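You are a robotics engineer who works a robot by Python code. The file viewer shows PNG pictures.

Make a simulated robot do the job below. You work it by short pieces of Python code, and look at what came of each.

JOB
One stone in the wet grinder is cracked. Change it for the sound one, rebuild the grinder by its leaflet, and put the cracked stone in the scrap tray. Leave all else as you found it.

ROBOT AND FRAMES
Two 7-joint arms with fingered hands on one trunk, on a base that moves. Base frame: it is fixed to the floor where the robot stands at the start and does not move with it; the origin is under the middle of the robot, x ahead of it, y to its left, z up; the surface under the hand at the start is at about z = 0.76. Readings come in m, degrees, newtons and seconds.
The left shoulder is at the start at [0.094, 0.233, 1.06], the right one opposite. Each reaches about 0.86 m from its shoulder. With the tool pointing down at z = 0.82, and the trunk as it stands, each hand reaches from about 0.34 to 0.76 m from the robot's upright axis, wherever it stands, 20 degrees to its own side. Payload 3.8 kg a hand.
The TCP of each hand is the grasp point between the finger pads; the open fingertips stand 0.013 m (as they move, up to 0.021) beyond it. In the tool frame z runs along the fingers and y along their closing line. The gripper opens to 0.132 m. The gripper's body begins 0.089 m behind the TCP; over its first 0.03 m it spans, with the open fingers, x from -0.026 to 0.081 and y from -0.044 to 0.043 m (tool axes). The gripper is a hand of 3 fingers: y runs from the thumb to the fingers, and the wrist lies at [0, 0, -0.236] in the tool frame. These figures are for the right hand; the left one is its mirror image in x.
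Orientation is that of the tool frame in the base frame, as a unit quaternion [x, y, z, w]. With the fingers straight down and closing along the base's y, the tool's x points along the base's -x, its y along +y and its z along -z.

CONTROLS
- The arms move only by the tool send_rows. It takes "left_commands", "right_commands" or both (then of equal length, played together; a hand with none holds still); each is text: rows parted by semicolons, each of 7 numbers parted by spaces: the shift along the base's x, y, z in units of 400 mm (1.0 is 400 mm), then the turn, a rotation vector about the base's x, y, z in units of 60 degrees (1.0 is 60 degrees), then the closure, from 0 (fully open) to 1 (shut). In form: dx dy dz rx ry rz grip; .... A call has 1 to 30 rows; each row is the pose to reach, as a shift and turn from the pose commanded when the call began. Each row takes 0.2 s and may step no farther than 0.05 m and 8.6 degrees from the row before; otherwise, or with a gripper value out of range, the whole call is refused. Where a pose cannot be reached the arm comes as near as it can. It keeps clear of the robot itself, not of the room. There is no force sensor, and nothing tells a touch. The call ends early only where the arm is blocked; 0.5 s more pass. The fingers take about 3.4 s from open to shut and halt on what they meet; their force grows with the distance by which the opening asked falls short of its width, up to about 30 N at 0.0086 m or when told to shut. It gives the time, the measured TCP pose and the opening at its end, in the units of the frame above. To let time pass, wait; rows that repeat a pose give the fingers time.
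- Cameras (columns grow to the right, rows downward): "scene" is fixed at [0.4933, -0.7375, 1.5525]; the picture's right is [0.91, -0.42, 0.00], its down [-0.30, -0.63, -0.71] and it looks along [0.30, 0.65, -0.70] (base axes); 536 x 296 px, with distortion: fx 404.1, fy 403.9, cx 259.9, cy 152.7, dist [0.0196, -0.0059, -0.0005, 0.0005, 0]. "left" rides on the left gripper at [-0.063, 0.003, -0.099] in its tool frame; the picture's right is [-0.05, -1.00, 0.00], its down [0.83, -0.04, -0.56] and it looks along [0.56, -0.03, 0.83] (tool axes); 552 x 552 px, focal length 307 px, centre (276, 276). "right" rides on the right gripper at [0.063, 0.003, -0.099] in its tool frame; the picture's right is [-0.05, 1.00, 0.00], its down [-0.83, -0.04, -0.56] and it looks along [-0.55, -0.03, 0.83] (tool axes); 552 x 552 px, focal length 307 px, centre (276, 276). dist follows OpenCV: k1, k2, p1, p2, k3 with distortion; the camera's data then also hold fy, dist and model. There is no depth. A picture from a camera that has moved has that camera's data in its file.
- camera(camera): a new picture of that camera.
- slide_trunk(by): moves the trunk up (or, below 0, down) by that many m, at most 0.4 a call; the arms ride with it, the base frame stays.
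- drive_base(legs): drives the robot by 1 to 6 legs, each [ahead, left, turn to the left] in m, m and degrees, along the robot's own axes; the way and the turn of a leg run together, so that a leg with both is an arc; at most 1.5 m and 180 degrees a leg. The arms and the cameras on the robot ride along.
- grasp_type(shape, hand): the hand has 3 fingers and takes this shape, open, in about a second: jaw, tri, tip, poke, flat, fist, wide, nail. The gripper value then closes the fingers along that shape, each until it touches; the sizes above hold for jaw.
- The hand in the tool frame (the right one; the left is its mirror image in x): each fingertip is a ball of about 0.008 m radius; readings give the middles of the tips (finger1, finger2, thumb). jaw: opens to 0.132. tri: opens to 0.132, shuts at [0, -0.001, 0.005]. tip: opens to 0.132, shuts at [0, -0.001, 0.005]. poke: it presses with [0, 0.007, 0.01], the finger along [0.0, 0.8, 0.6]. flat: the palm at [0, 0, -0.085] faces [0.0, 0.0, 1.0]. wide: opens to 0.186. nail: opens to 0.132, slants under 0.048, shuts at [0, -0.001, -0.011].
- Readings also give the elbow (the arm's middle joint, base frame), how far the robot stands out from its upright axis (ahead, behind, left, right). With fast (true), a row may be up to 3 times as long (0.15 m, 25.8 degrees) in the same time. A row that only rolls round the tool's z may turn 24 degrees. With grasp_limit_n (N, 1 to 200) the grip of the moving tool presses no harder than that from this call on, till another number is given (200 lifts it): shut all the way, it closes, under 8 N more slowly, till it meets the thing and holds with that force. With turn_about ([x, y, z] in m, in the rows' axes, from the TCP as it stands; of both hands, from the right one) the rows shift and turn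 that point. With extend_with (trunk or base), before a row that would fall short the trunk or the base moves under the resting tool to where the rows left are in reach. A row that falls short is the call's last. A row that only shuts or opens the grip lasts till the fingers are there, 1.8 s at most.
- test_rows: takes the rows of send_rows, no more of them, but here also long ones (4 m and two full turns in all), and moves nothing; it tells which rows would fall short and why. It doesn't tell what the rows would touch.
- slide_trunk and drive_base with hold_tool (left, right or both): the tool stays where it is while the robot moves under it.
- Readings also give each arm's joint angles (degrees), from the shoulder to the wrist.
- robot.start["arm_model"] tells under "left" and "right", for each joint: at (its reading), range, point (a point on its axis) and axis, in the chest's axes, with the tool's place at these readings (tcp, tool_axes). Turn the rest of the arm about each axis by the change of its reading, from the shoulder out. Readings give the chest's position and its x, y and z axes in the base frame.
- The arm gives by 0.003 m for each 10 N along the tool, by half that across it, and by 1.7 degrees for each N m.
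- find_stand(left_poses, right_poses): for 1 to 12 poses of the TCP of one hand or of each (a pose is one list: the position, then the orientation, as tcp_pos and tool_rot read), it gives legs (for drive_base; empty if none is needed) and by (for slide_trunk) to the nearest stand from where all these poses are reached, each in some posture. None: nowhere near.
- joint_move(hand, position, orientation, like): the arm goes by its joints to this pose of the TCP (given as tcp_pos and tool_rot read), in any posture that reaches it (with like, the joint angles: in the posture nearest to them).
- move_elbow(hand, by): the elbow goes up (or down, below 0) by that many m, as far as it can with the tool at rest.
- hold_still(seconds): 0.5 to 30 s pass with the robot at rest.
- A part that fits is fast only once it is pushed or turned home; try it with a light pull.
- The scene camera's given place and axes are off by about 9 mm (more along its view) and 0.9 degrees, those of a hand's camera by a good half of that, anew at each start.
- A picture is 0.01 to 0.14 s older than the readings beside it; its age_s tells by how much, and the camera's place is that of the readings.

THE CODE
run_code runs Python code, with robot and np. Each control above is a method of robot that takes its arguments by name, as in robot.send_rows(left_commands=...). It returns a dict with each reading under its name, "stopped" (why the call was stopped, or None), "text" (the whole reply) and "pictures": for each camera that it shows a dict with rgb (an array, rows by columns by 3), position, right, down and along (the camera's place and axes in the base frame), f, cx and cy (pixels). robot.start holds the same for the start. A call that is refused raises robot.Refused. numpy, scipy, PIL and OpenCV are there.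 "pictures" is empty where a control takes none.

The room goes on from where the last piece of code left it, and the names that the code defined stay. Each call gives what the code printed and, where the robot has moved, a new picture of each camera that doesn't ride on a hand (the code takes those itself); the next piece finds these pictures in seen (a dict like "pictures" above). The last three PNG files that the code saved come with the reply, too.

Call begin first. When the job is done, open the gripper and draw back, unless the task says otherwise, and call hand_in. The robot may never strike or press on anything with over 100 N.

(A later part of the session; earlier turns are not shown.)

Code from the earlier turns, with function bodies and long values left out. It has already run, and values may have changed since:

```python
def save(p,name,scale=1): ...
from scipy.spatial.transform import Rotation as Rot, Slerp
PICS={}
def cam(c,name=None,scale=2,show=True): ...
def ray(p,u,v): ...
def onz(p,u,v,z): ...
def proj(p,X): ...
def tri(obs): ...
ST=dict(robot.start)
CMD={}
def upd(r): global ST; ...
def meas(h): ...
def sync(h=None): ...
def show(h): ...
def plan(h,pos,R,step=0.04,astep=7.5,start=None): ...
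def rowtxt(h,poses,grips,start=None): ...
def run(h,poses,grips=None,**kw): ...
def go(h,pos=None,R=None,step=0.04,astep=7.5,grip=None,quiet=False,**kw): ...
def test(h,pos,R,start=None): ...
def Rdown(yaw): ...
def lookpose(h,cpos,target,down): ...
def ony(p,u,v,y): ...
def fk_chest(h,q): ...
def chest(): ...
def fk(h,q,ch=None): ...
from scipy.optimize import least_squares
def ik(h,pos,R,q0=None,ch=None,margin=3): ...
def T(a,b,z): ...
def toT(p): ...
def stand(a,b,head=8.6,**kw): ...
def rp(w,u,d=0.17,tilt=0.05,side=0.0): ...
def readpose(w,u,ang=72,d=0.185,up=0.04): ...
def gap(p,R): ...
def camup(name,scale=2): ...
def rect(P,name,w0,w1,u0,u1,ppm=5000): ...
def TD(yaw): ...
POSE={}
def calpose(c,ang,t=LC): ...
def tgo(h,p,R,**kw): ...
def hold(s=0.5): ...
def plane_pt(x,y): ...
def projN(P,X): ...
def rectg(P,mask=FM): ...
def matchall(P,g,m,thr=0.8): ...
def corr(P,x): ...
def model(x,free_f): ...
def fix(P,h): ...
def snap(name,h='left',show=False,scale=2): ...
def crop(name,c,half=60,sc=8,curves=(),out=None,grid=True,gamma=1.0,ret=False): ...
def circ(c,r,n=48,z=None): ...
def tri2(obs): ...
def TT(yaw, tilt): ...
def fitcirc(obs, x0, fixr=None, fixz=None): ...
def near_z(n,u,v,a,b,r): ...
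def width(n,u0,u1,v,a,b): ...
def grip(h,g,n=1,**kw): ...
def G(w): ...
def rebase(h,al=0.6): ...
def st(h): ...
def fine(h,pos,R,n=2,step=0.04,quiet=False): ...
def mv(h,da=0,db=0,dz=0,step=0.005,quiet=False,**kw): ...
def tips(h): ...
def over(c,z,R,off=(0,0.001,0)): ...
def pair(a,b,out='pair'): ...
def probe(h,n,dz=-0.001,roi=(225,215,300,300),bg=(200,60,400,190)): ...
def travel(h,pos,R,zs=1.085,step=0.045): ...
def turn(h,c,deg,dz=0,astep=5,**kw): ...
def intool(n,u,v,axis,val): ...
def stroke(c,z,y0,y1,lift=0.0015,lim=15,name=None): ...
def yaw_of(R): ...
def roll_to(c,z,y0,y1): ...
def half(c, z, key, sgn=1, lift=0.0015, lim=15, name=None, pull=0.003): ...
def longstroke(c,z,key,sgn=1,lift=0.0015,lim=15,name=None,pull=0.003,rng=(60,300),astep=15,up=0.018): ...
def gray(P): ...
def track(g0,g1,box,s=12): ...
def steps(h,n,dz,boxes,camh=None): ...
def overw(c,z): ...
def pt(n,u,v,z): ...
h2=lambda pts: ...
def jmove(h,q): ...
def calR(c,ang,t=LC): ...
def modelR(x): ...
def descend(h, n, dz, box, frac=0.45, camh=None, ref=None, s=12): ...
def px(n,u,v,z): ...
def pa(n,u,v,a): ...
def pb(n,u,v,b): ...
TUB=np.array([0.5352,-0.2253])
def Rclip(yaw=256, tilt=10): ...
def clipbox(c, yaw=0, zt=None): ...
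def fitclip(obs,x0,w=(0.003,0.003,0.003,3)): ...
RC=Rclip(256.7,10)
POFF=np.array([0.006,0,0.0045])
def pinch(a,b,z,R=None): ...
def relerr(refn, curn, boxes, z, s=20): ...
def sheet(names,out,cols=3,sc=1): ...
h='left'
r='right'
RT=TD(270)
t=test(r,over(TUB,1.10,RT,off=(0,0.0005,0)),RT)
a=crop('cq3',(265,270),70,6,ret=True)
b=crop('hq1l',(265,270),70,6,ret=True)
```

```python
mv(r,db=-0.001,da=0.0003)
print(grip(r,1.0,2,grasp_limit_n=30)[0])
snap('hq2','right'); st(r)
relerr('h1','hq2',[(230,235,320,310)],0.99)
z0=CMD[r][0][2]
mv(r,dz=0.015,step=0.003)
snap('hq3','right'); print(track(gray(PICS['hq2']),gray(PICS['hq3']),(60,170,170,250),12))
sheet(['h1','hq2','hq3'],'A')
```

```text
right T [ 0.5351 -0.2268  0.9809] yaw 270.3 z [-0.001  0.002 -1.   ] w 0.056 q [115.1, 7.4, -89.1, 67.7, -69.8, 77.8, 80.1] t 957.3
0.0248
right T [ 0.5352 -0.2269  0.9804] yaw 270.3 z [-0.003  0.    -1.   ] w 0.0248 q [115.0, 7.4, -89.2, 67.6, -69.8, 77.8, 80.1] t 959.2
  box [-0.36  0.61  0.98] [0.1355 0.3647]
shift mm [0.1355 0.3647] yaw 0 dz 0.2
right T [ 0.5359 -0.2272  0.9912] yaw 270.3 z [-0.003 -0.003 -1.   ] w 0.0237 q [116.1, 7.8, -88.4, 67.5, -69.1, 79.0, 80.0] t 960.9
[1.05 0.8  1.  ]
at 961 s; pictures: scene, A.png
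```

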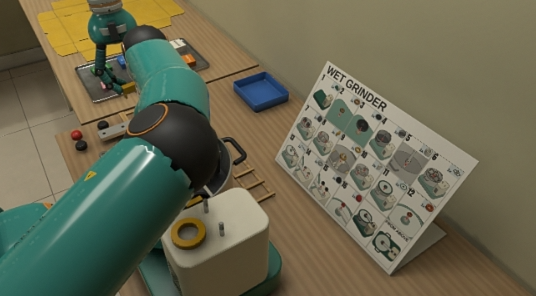

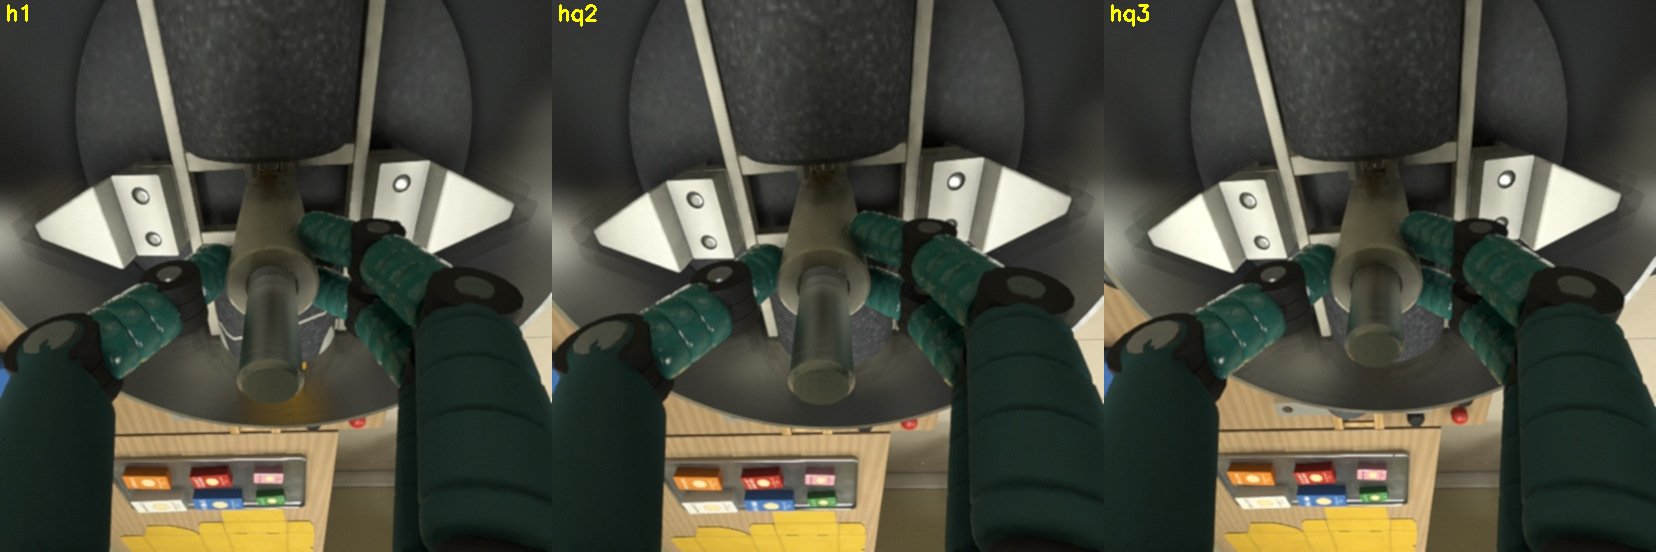

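```python
mv(r,dz=1.0422-ST['right_tcp_pos'][2],step=0.005)
snap('hq4','right')
relerr('h2','hq4',[(60,170,170,250),(380,160,500,225)],0.97)
turn(r,(0.5346,-0.2253),-2.3,astep=1)
snap('hq5','right')
relerr('h2','hq5',[(60,170,170,250),(380,160,500,225)],0.97)
go(h,T(0.5328,-0.10,1.045),RC,step=0.015,quiet=True)
fine(h,T(0.5328,-0.119,1.0363),RC,step=0.008)
snap('kq0')
sheet(['h2','hq5'],'B',cols=2,sc=1.2)
a=crop('k9',(280,240),105,4,ret=True); b=crop('kq0',(280,240),105,4,ret=True); pair(a,b,'A')
```

```text
right T [ 0.537  -0.2251  1.0452] yaw 270.3 z [-0.003 -0.003 -1.   ] w 0.0237 q [120.2, 9.2, -85.2, 65.2, -66.0, 84.0, 78.3] t 963.9
  box [3.08 2.99 0.99] [0.5176 3.0265]
  box [ 2.08 -2.02  0.96] [-2.4555 -0.0432]
shift mm [-0.9689  1.4916] yaw 0.93 dz 3.0
right T [ 0.5369 -0.2252  1.0454] yaw 268.0 z [-0.006 -0.005 -1.   ] w 0.0237 q [120.4, 9.0, -85.4, 64.8, -65.6, 84.2, 80.4] t 965.1
  box [2.59 3.83 0.99] [1.0916 3.6091]
  box [ 1.02 -1.99  0.97] [-1.97    0.0198]
shift mm [-0.4392  1.8145] yaw 1.09 dz 3.2
left T [ 0.534  -0.1198  1.0363] yaw 256.3 z [ 0.002 -0.171 -0.985] w 0.0246 q [92.0, 88.1, -75.4, 115.1, -69.0, 79.8, 32.5] t 969.0
at 969 s; pictures: scene, B.png, A.png
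```

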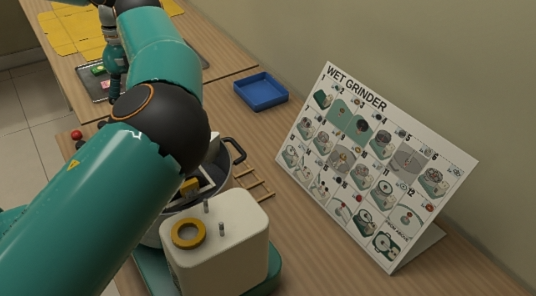

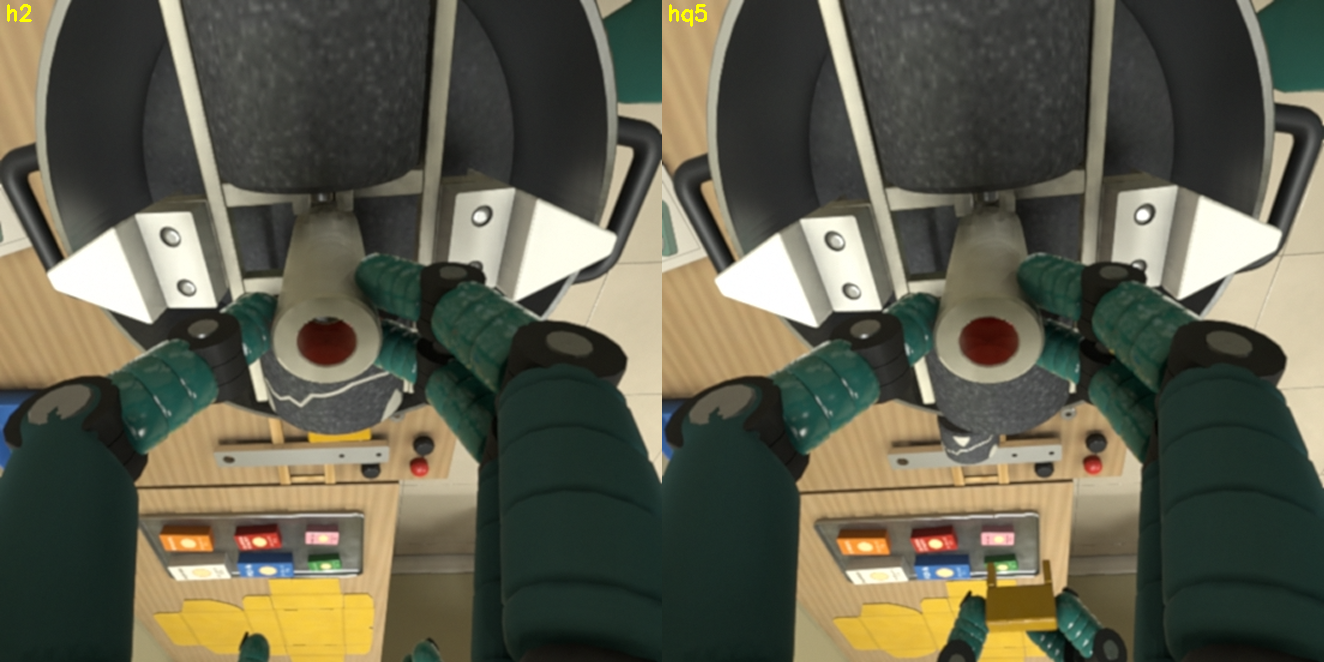

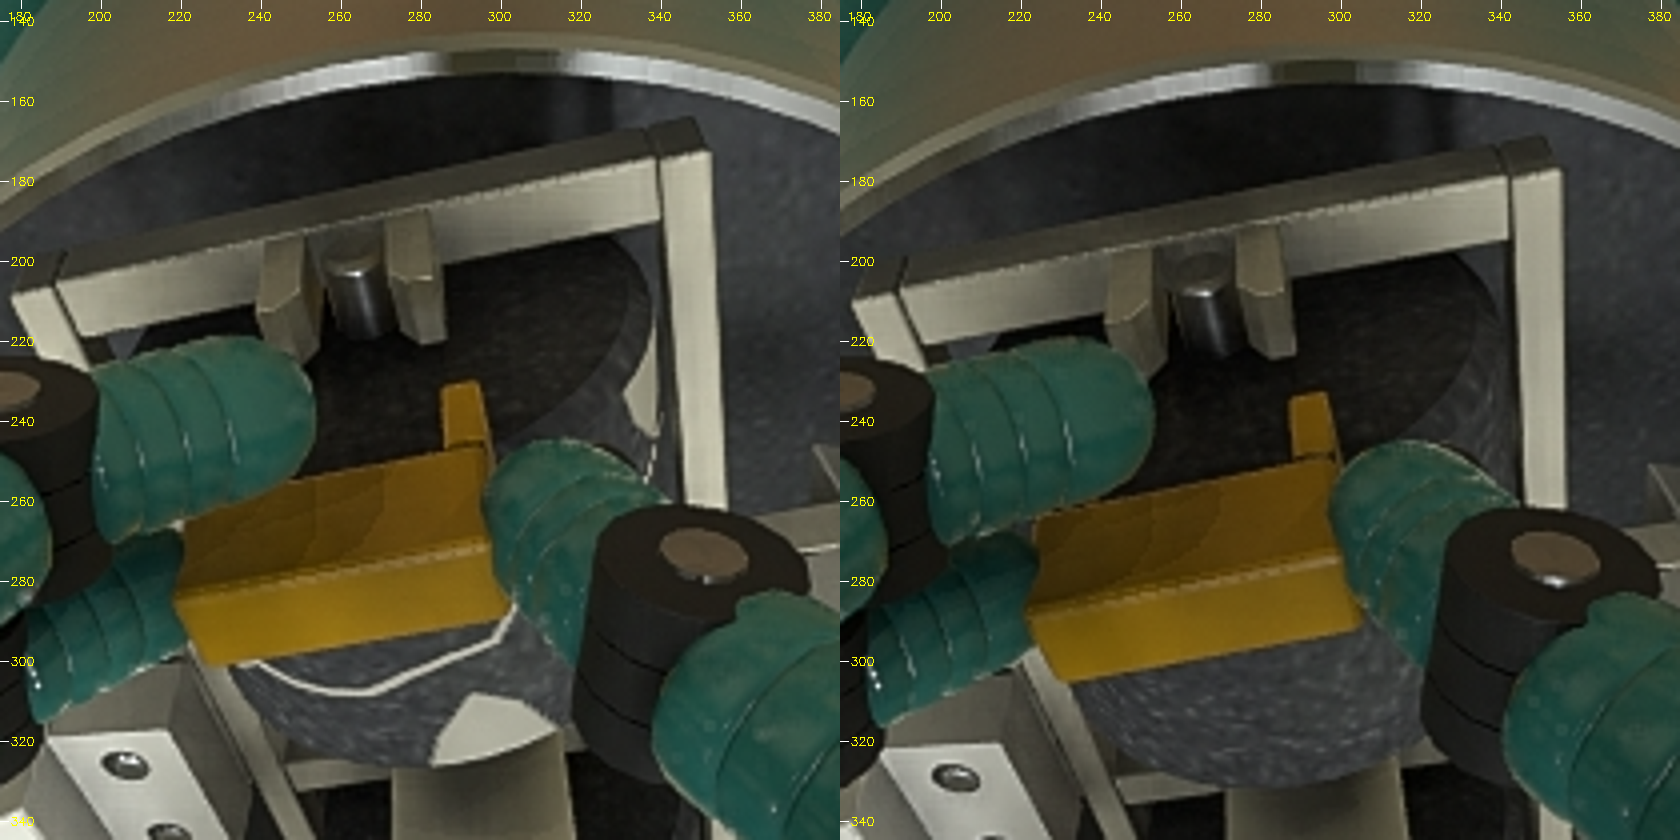

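```python
mv(h,dz=-0.0165,step=0.004)
snap('kq1')
a=crop('k8',(275,250),70,6,ret=True); b=crop('kq1',(275,250),70,6,ret=True); pair(a,b,'A')
g0,g1=gray(PICS['k8']),gray(PICS['kq1'])
print('frame',track(g0,g1,(335,180,375,225),12),'clip',track(g0,g1,(255,255,295,290),12),'post',track(g0,g1,(258,208,290,232),12))
```

```text
left T [ 0.5344 -0.1198  1.0199] yaw 256.3 z [ 0.002 -0.171 -0.985] w 0.0246 q [90.1, 87.9, -76.0, 115.9, -70.6, 77.7, 32.7] t 970.3
frame [1.76 1.85 0.98] clip [-1.5   3.91  0.97] post [3.02 0.45 0.83]
at 970 s; pictures: scene, A.png
```

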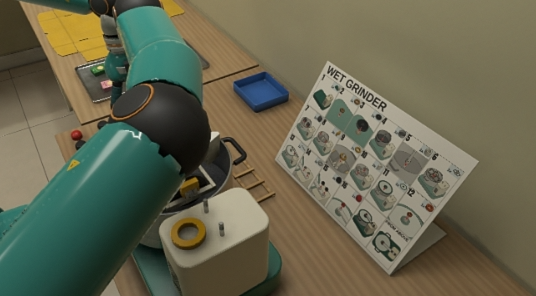

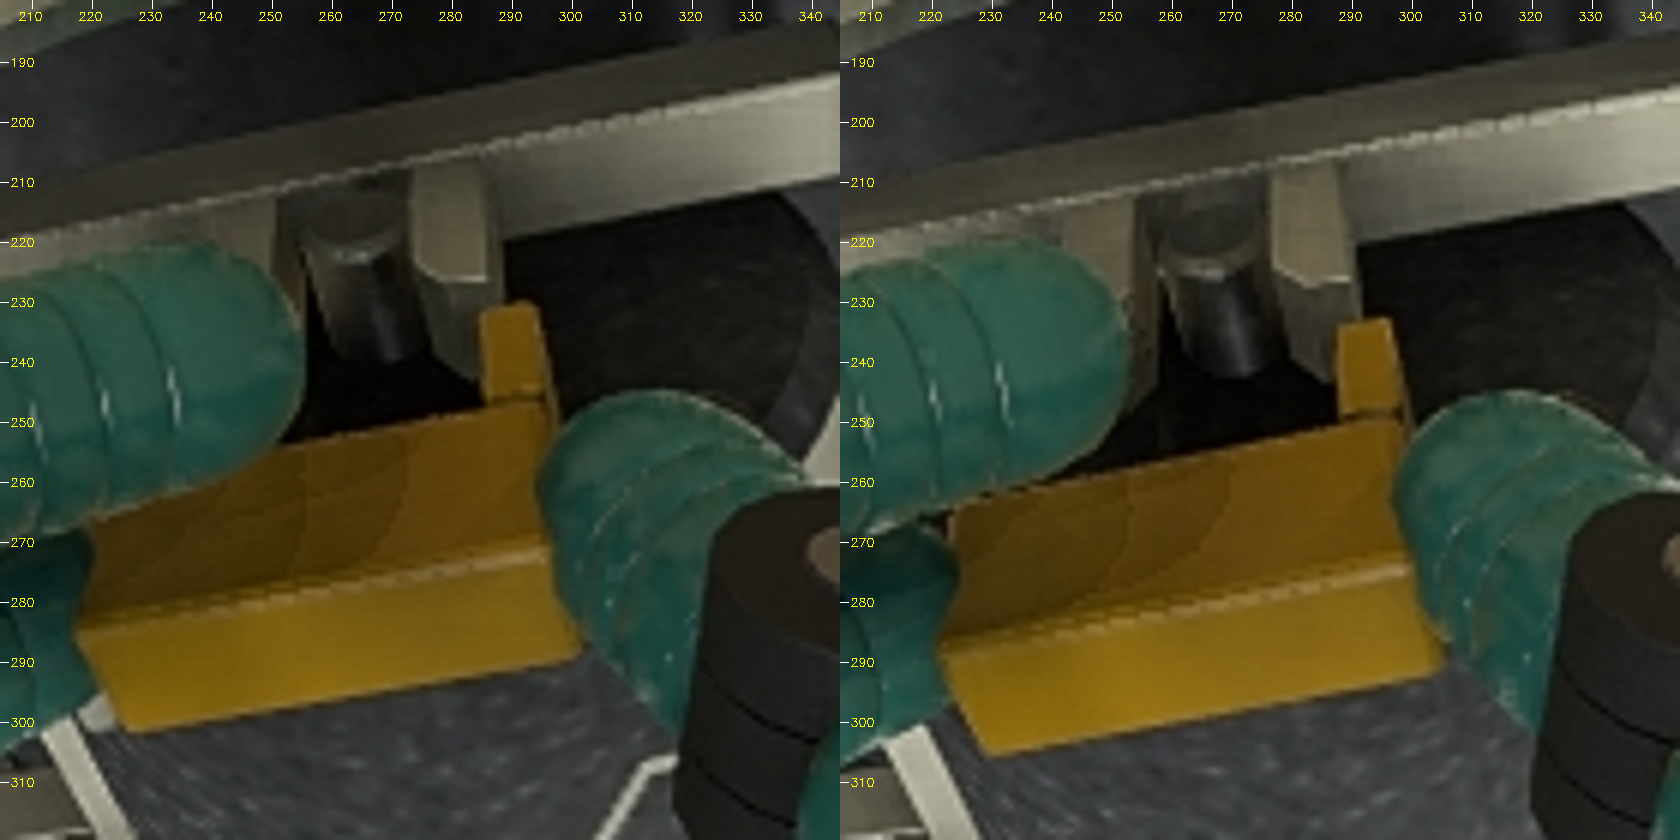

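```python
a=crop('k3',(280,235),35,12,ret=True,gamma=0.7); b=crop('kq1',(280,235),35,12,ret=True,gamma=0.7); pair(a,b,'A')
a=crop('k3',(360,215),35,12,ret=True,gamma=0.7); b=crop('kq1',(360,200),35,12,ret=True,gamma=0.7); pair(a,b,'B')
a=crop('k2',(255,245),45,9,ret=True,gamma=0.7); b=crop('k7',(255,245),45,9,ret=True,gamma=0.7); pair(a,b,'C')
```

```text
at 970 s; pictures: A.png, B.png, C.png
```

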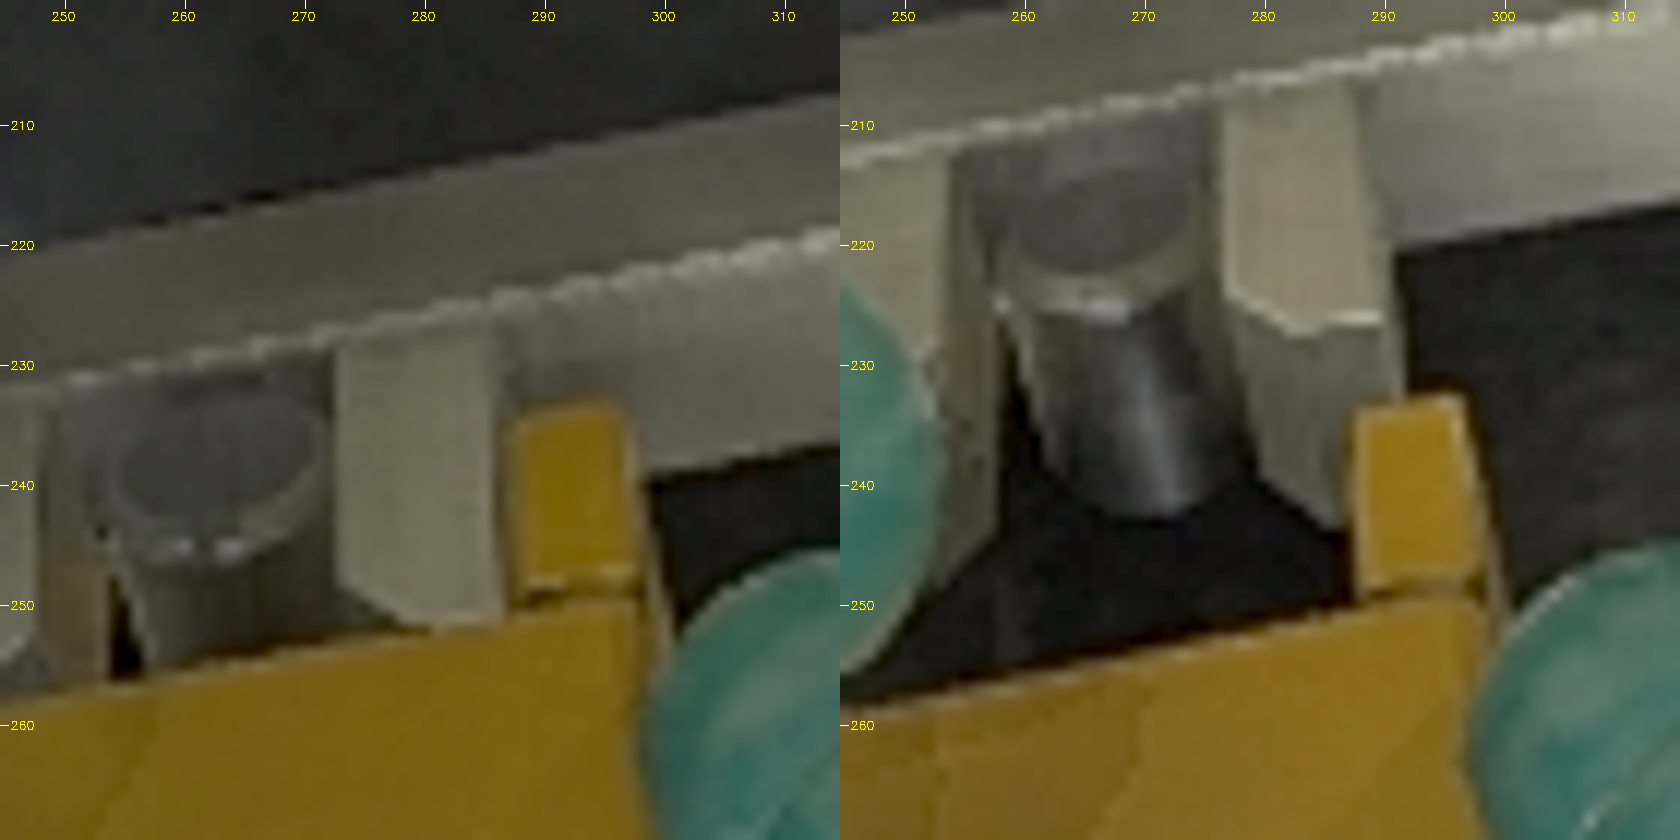

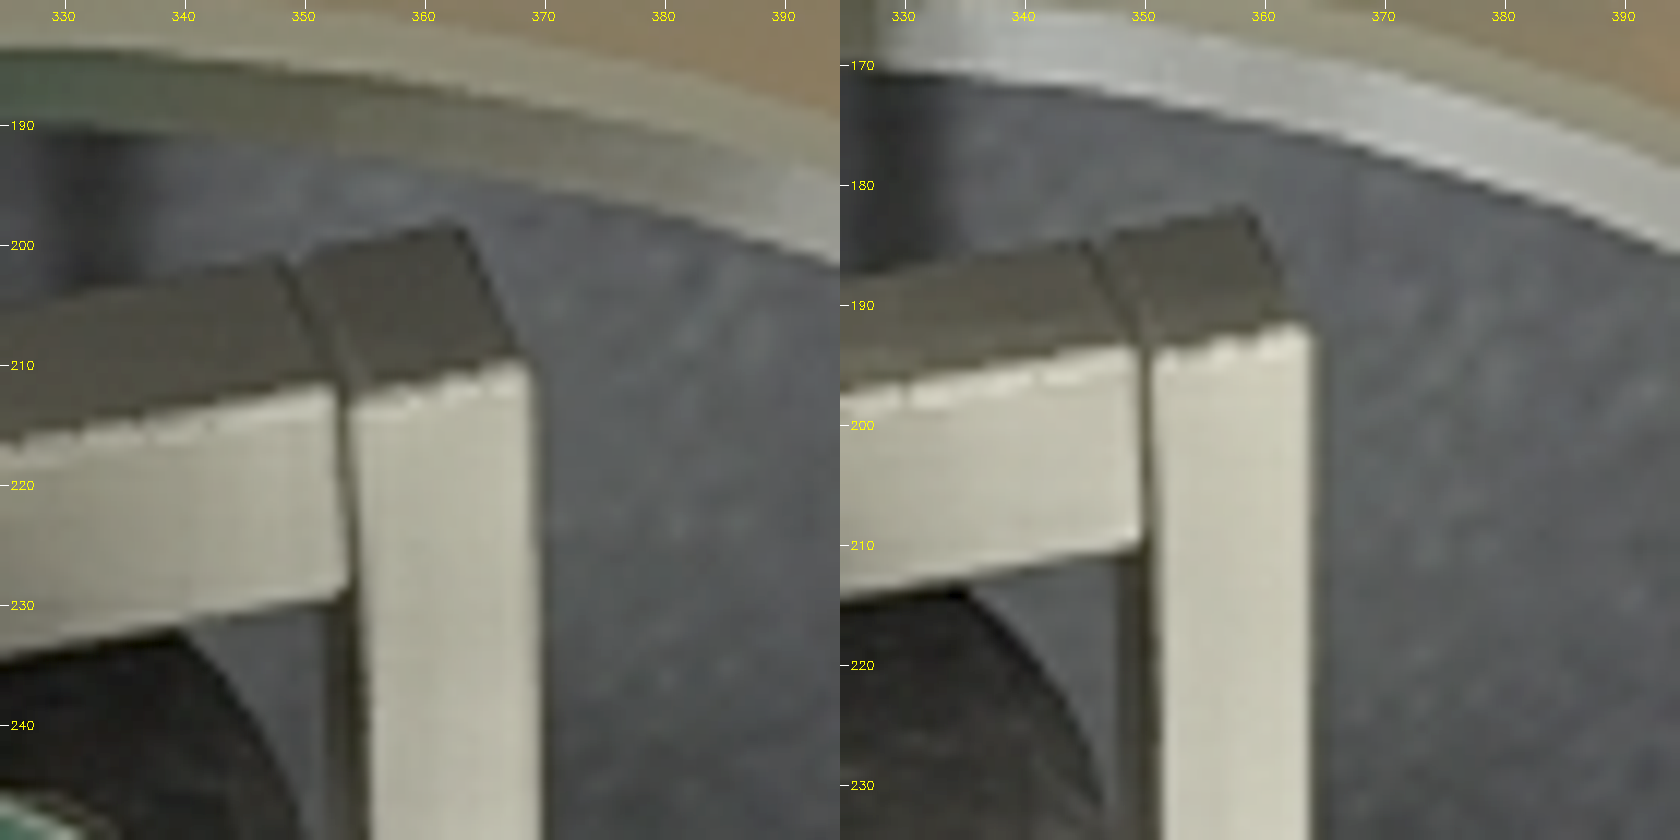

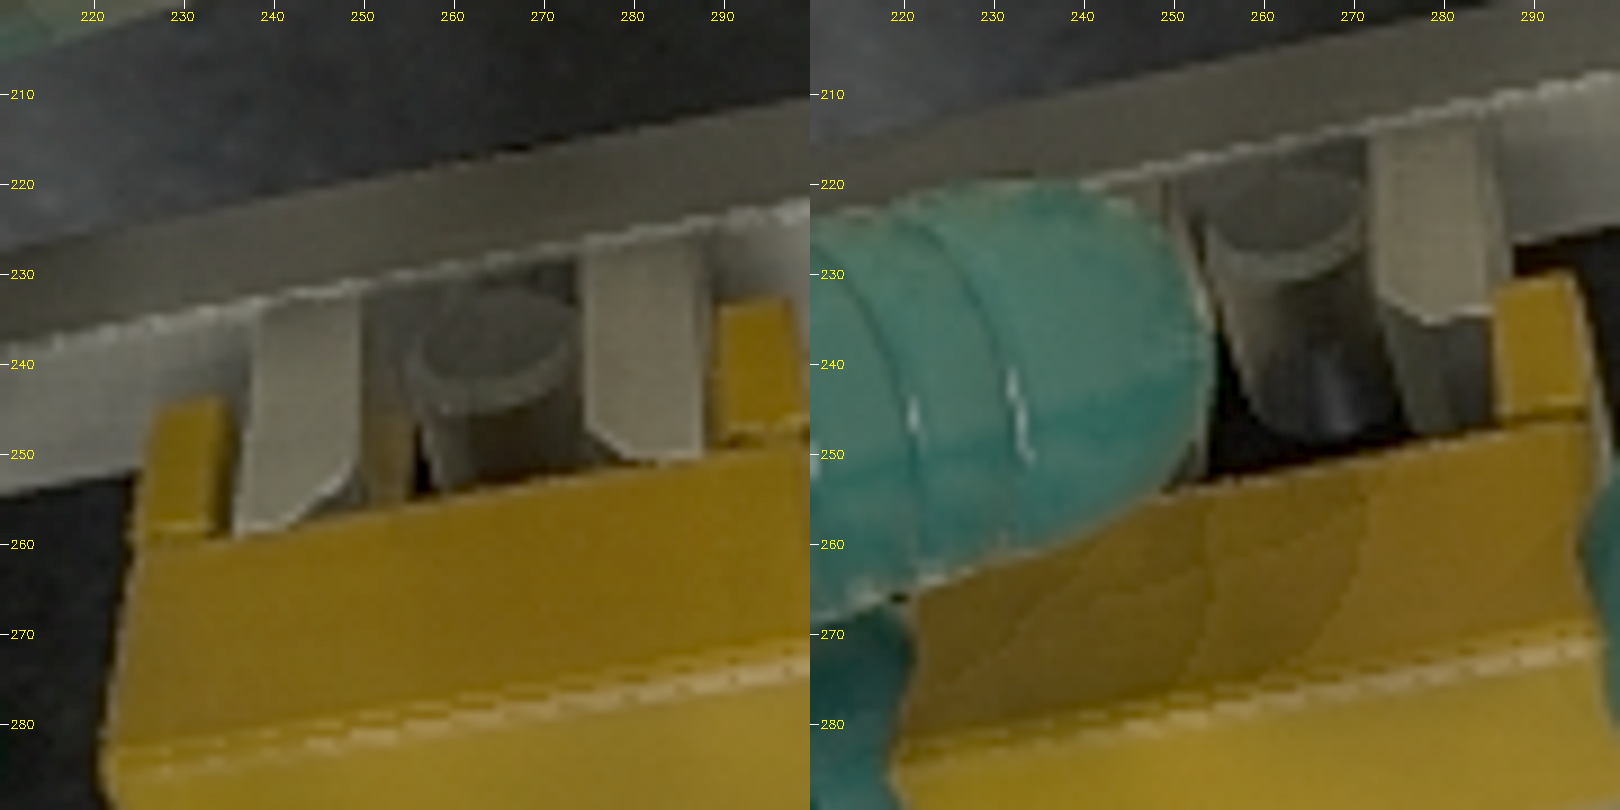

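```python
def relfit(ref,cur,feats,yaw=False):
    # feats: (u_ref,v_ref,z,u_cur,v_cur); returns the hand shift needed (table frame) to see them as in ref
    X=np.array([onz(PICS[ref],u,v,z) for u,v,z,_,_ in feats])-POSE[ref][1]
    c=X.mean(0)
    def f(x):
        Y=X if not yaw else c+Rot.from_euler('z',x[3],degrees=True).apply(X-c)
        return np.concatenate([proj(PICS[cur],y+POSE[cur][1]+T(*x[:3]))-np.array(ft[3:]) for y,ft in zip(Y,feats)])
    s=least_squares(f,np.zeros(4 if yaw else 3),x_scale=[1e-3]*3+([1] if yaw else []))
    print('need mm',np.round(s.x[:3]*1000,2),'yaw',s.x[3:],'res',np.round(s.fun,1)); return s.x
F=[(272.7,248.0,0.9860,276.7,224.0),(286.0,251.3,0.9885,289.7,226.0),(368.5,210,0.968,363.5,192),(352.7,212.3,0.968,349.3,193.6),(353.3,229,0.968,349.7,210),(272.7,228,0.968,276.2,208)]
relfit('k3','kq1',F); relfit('k3','kq1',F,True)
for ft in F: print(np.round(px('k3',*ft[:3]),4))
```

```text
need mm [  2.44  -1.6  -20.05] yaw [] res [ 0.5  0.3 -0.5  0.9 -0.2 -0.9 -0.3 -0.3  0.1 -0.7  0.5  0.4]
need mm [  2.42  -1.22 -19.43] yaw [-1.0975] res [ 0.3 -0.3 -0.6  0.5  0.1 -0.1 -0.   0.2 -0.  -0.1  0.2 -0.2]
[ 0.5365 -0.1202  0.986 ]
[ 0.5419 -0.1211  0.9885]
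[ 0.5811 -0.1216  0.968 ]
[ 0.5739 -0.1214  0.968 ]
[ 0.5741 -0.1309  0.968 ]
[ 0.5364 -0.1226  0.968 ]
at 970 s; pictures: none, as the robot has not moved
```

```python
mv(h,da=0.002,db=-0.0012,quiet=True)
c=toT(CMD[h][0]+CMD[h][1].apply(POFF))
turn(h,c[:2],-1.2)
mv(h,dz=-0.003)
snap('kq2')
a=crop('k7',(280,235),35,12,ret=True,gamma=0.7); b=crop('kq2',(280,235),35,12,ret=True,gamma=0.7); pair(a,b,'A')
a=crop('kq2',(360,205),35,12,ret=True,gamma=0.7); b=crop('kq2',(255,255),60,7,ret=True,gamma=0.7); pair(a,b,'B')
```

```text
left T [ 0.5371 -0.1189  1.0216] yaw 255.2 z [ 0.002 -0.173 -0.985] w 0.0246 q [90.2, 87.2, -75.9, 115.2, -70.5, 78.2, 31.6] t 971.3
left T [ 0.5348 -0.121   1.0163] yaw 255.3 z [-0.001 -0.172 -0.985] w 0.0246 q [89.8, 87.2, -76.0, 115.4, -70.8, 77.7, 31.7] t 971.7
at 972 s; pictures: scene, A.png, B.png
```

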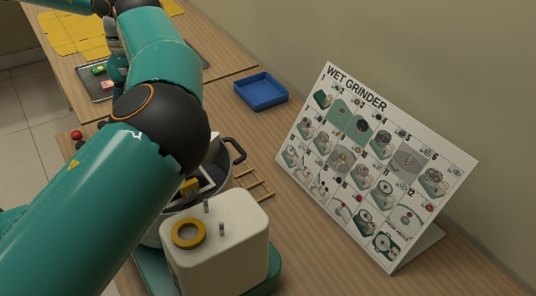

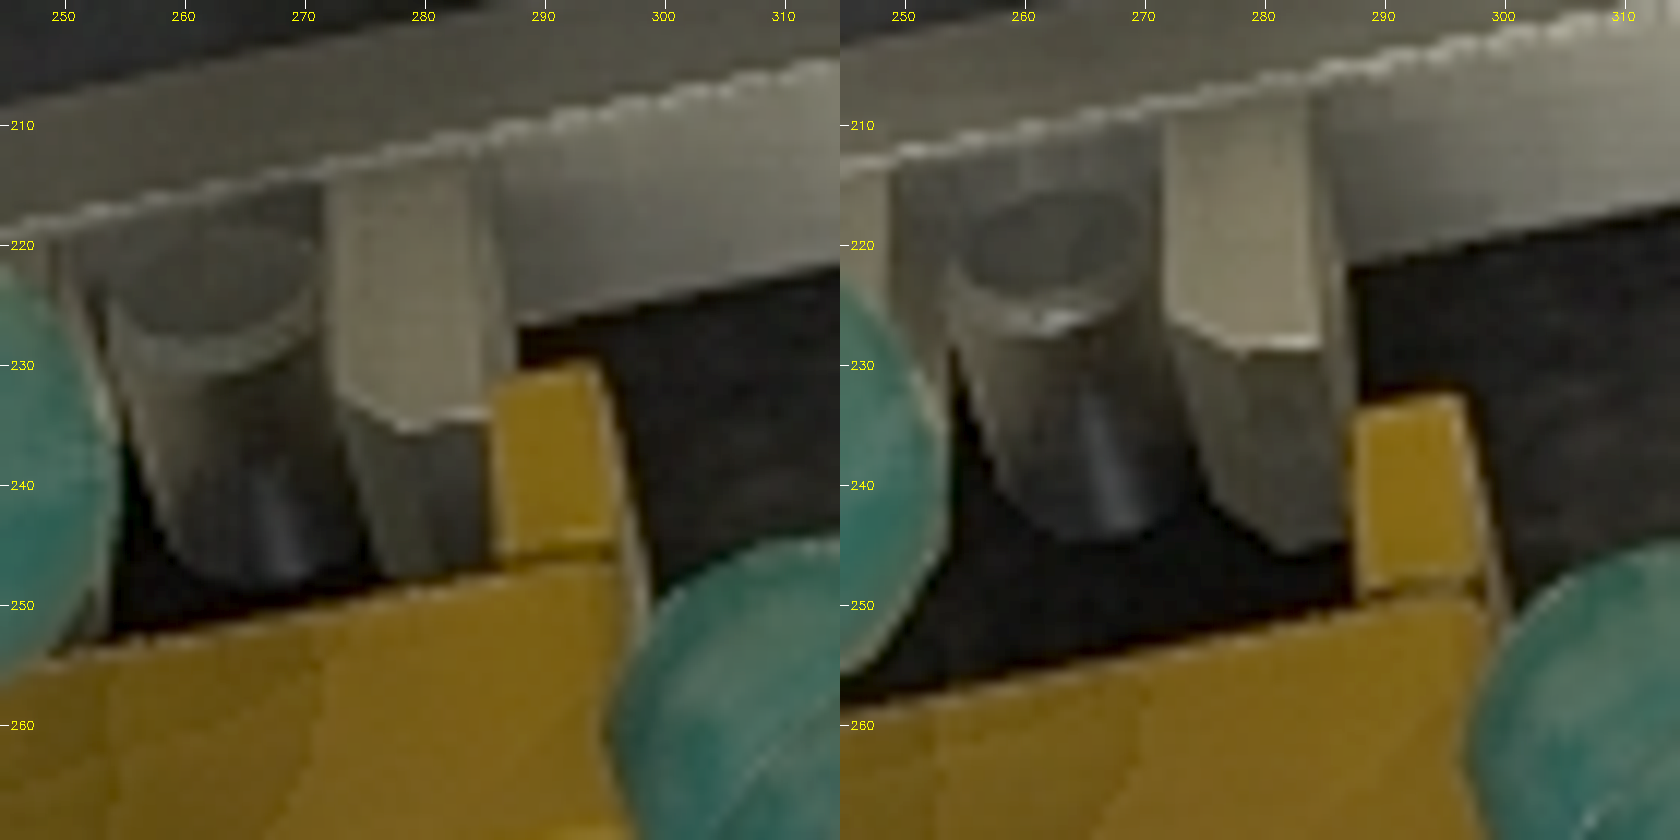

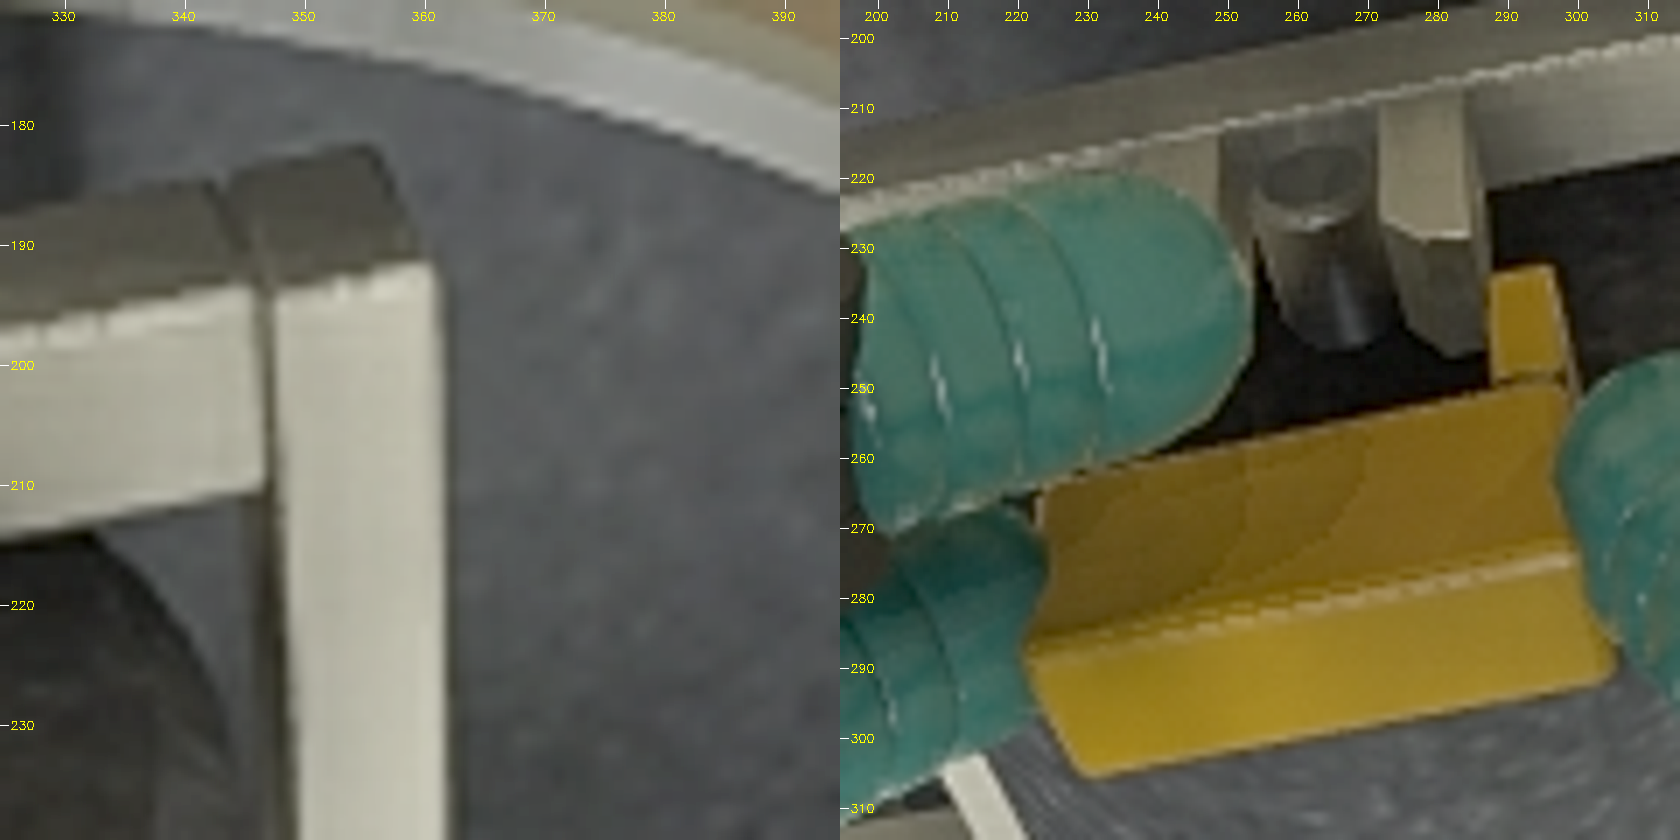

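```python
F=[(272.7,248.0,0.9860,271.9,225.8),(286.0,251.3,0.9885,284.4,228.2),(368.5,210,0.968,360.8,191.6),(352.7,212.3,0.968,345.7,193.5),(353.3,229,0.968,346.6,210.3),(272.7,228,0.968,271.7,208.7)]
relfit('k3','kq2',F); relfit('k3','kq2',F,True)
def cstep(n,dz):
    global FB
    g=gray(snap('pr')); gc=gray(PICS['kq2'])
    for i in range(n):
        mv(h,dz=dz,quiet=True); g1=gray(snap('pr')); t=track(g,g1,FB,10); g=g1
        if np.isfinite(t[0]): FB=[FB[0]+int(round(t[0])),FB[1]+int(round(t[1])),FB[2]+int(round(t[0])),FB[3]+int(round(t[1]))]
        upd(robot.camera(camera='left'))
        print('cmd %.4f meas %.4f R %.4f w %.4f'%(CMD[h][0][2],ST[h+'_tcp_pos'][2],ST['right_tcp_pos'][2],ST[h+'_gripper_width']),'frame',t,'clip',track(gc,g1,(255,258,295,288),10))
FB=[335,178,375,220]
cstep(3,-0.002)
snap('kq3')
a=crop('kq3',(360,205),35,12,ret=True,gamma=0.7); b=crop('kq3',(275,245),35,12,ret=True,gamma=0.7); pair(a,b,'B')
```

```text
need mm [  1.4   -0.23 -15.2 ] yaw [] res [ 0.1  0.3 -0.2  0.4 -0.6 -0.8 -0.  -0.2  0.3 -0.8  0.4  1. ]
need mm [  1.4    0.13 -14.62] yaw [-1.1301] res [-0.1 -0.3 -0.3 -0.  -0.2 -0.   0.3  0.3  0.2 -0.2  0.1  0.3]
cmd 1.0148 meas 1.0158 R 1.0459 w 0.0246 frame [0.34 2.72 0.98] clip [0.   0.01 1.  ]
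cmd 1.0128 meas 1.0132 R 1.0459 w 0.0246 frame [1.12 1.51 0.98] clip [0.01 0.01 1.  ]
cmd 1.0108 meas 1.0112 R 1.0459 w 0.0246 frame [0.41 1.85 0.98] clip [0.01 0.01 1.  ]
at 974 s; pictures: scene, B.png
```

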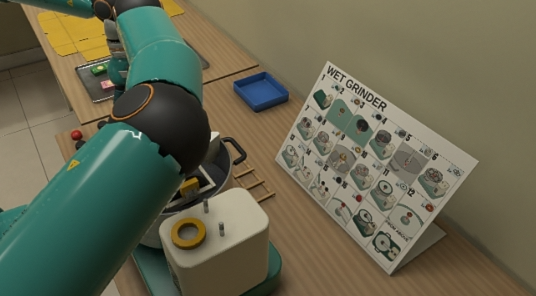

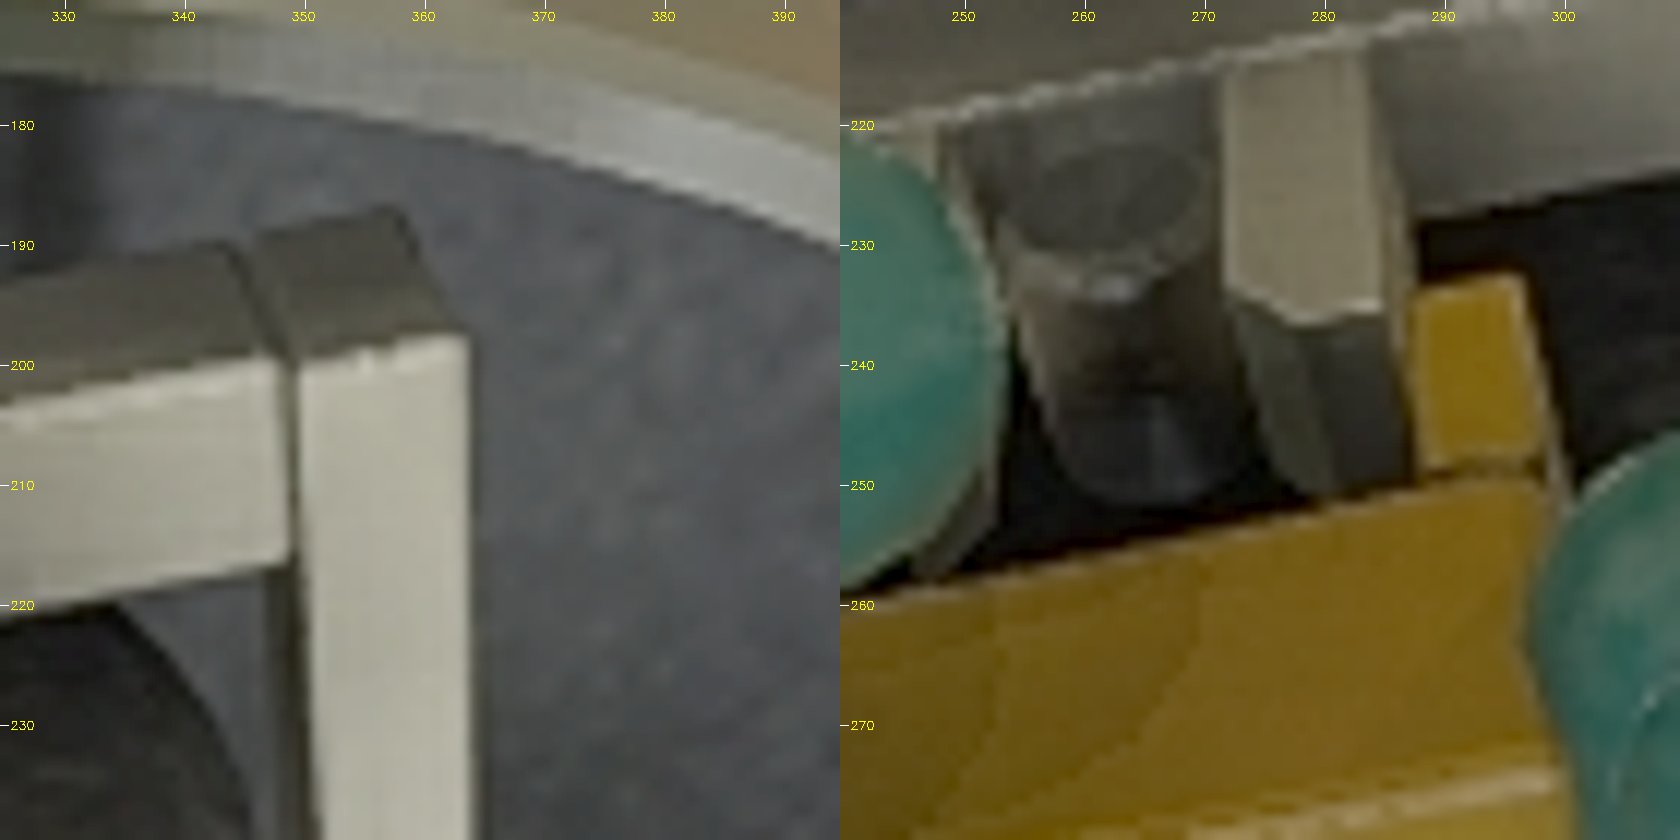

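```python
mv(h,da=-0.0003,quiet=True)
print(grip(h,G(0.0195),2,grasp_limit_n=22)[0])
cstep(5,-0.0015)
snap('kq4')
a=crop('k3',(275,245),45,9,ret=True,gamma=0.7); b=crop('kq4',(275,245),45,9,ret=True,gamma=0.7); pair(a,b,'B')
```

```text
0.0226
cmd 1.0093 meas 1.0105 R 1.0459 w 0.0231 frame [1.83 3.38 0.98] clip [-3.    0.04  0.97]
cmd 1.0078 meas 1.0077 R 1.0459 w 0.0231 frame [0.61 0.45 0.97] clip [-2.86  0.04  0.97]
cmd 1.0063 meas 1.0080 R 1.0459 w 0.0231 frame [0.41 1.99 0.98] clip [-3.11  0.02  0.97]
cmd 1.0048 meas 1.0057 R 1.0459 w 0.0231 frame [0.58 0.29 0.97] clip [-2.81  0.03  0.97]
cmd 1.0033 meas 1.0045 R 1.0459 w 0.0231 frame [0.93 3.29 0.99] clip [-3.02 -0.01  0.97]
at 978 s; pictures: scene, B.png
```

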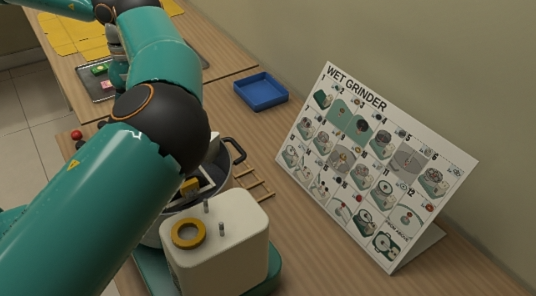

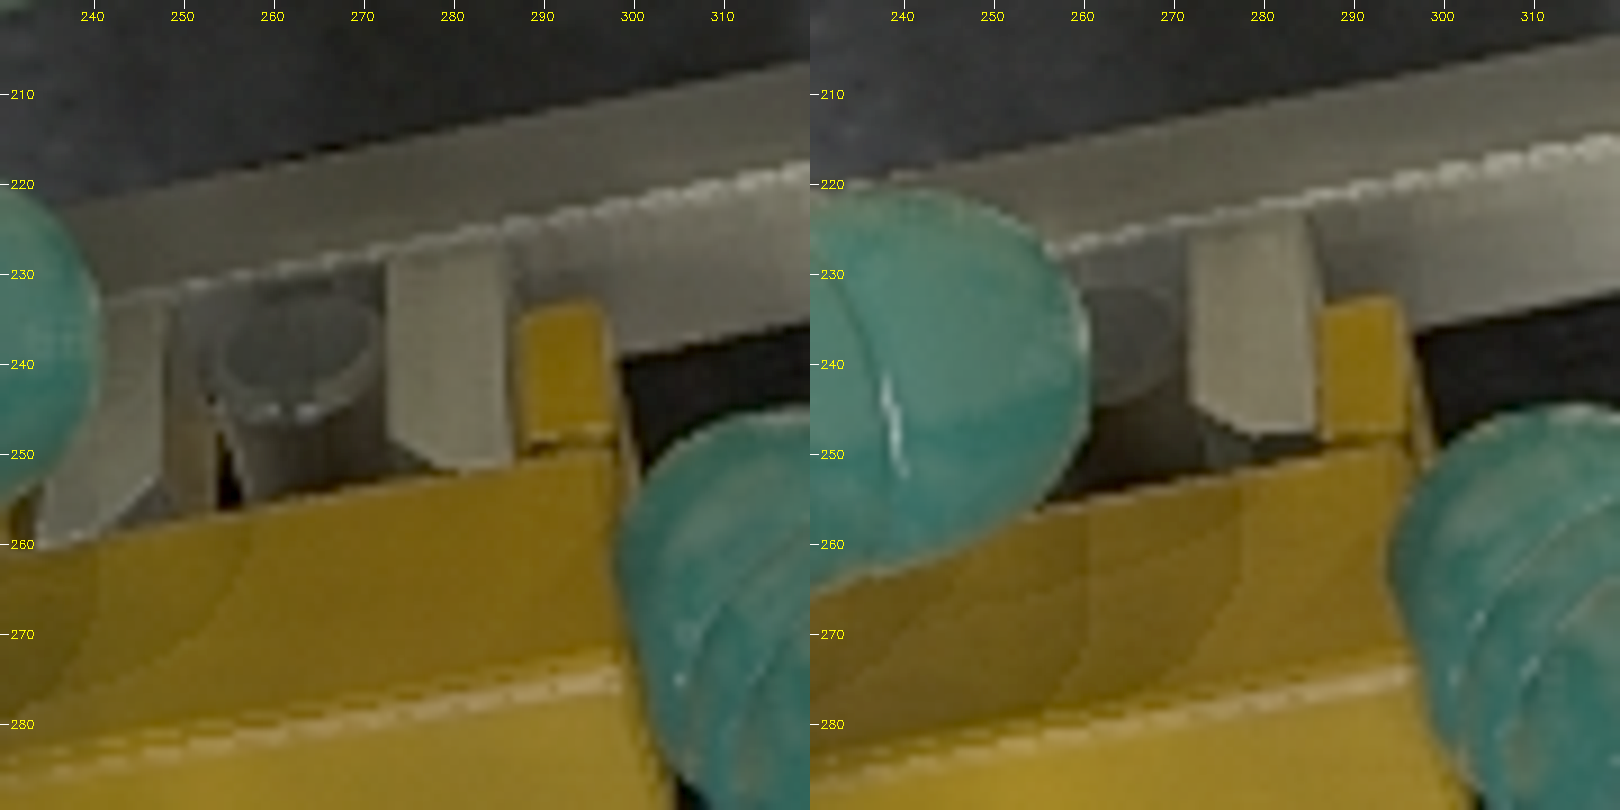

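```python
cstep(3,-0.0015)
snap('kq5')
a=crop('kq4',(275,245),45,9,ret=True,gamma=0.7); b=crop('kq5',(275,245),45,9,ret=True,gamma=0.7); pair(a,b,'A')
cstep(2,-0.0015)
snap('kq6')
a=crop('k3',(275,245),45,9,ret=True,gamma=0.7); b=crop('kq6',(275,245),45,9,ret=True,gamma=0.7); pair(a,b,'B')
st(r)
```

```text
cmd 1.0018 meas 1.0024 R 1.0459 w 0.0231 frame [0.71 1.35 0.98] clip [-3.21 -0.02  0.97]
cmd 1.0003 meas 1.0013 R 1.0458 w 0.0231 frame [-0.07  1.83  0.99] clip [-3.8  -0.01  0.97]
cmd 0.9988 meas 1.0006 R 1.0456 w 0.0232 frame [0.14 1.14 0.99] clip [-4.34 -0.05  0.97]
cmd 0.9973 meas 0.9991 R 1.0456 w 0.0233 frame [0.26 0.17 0.99] clip [-2.28 -0.04  0.97]
cmd 0.9958 meas 0.9978 R 1.0450 w 0.0235 frame [-1.21  1.15  0.99] clip [-1.15 -0.02  0.98]
right T [ 0.535  -0.2253  1.045 ] yaw 268.0 z [-0.006 -0.005 -1.   ] w 0.0236 q [120.1, 9.0, -85.1, 65.0, -66.0, 84.3, 80.6] t 980.9
at 981 s; pictures: scene, A.png, B.png
```

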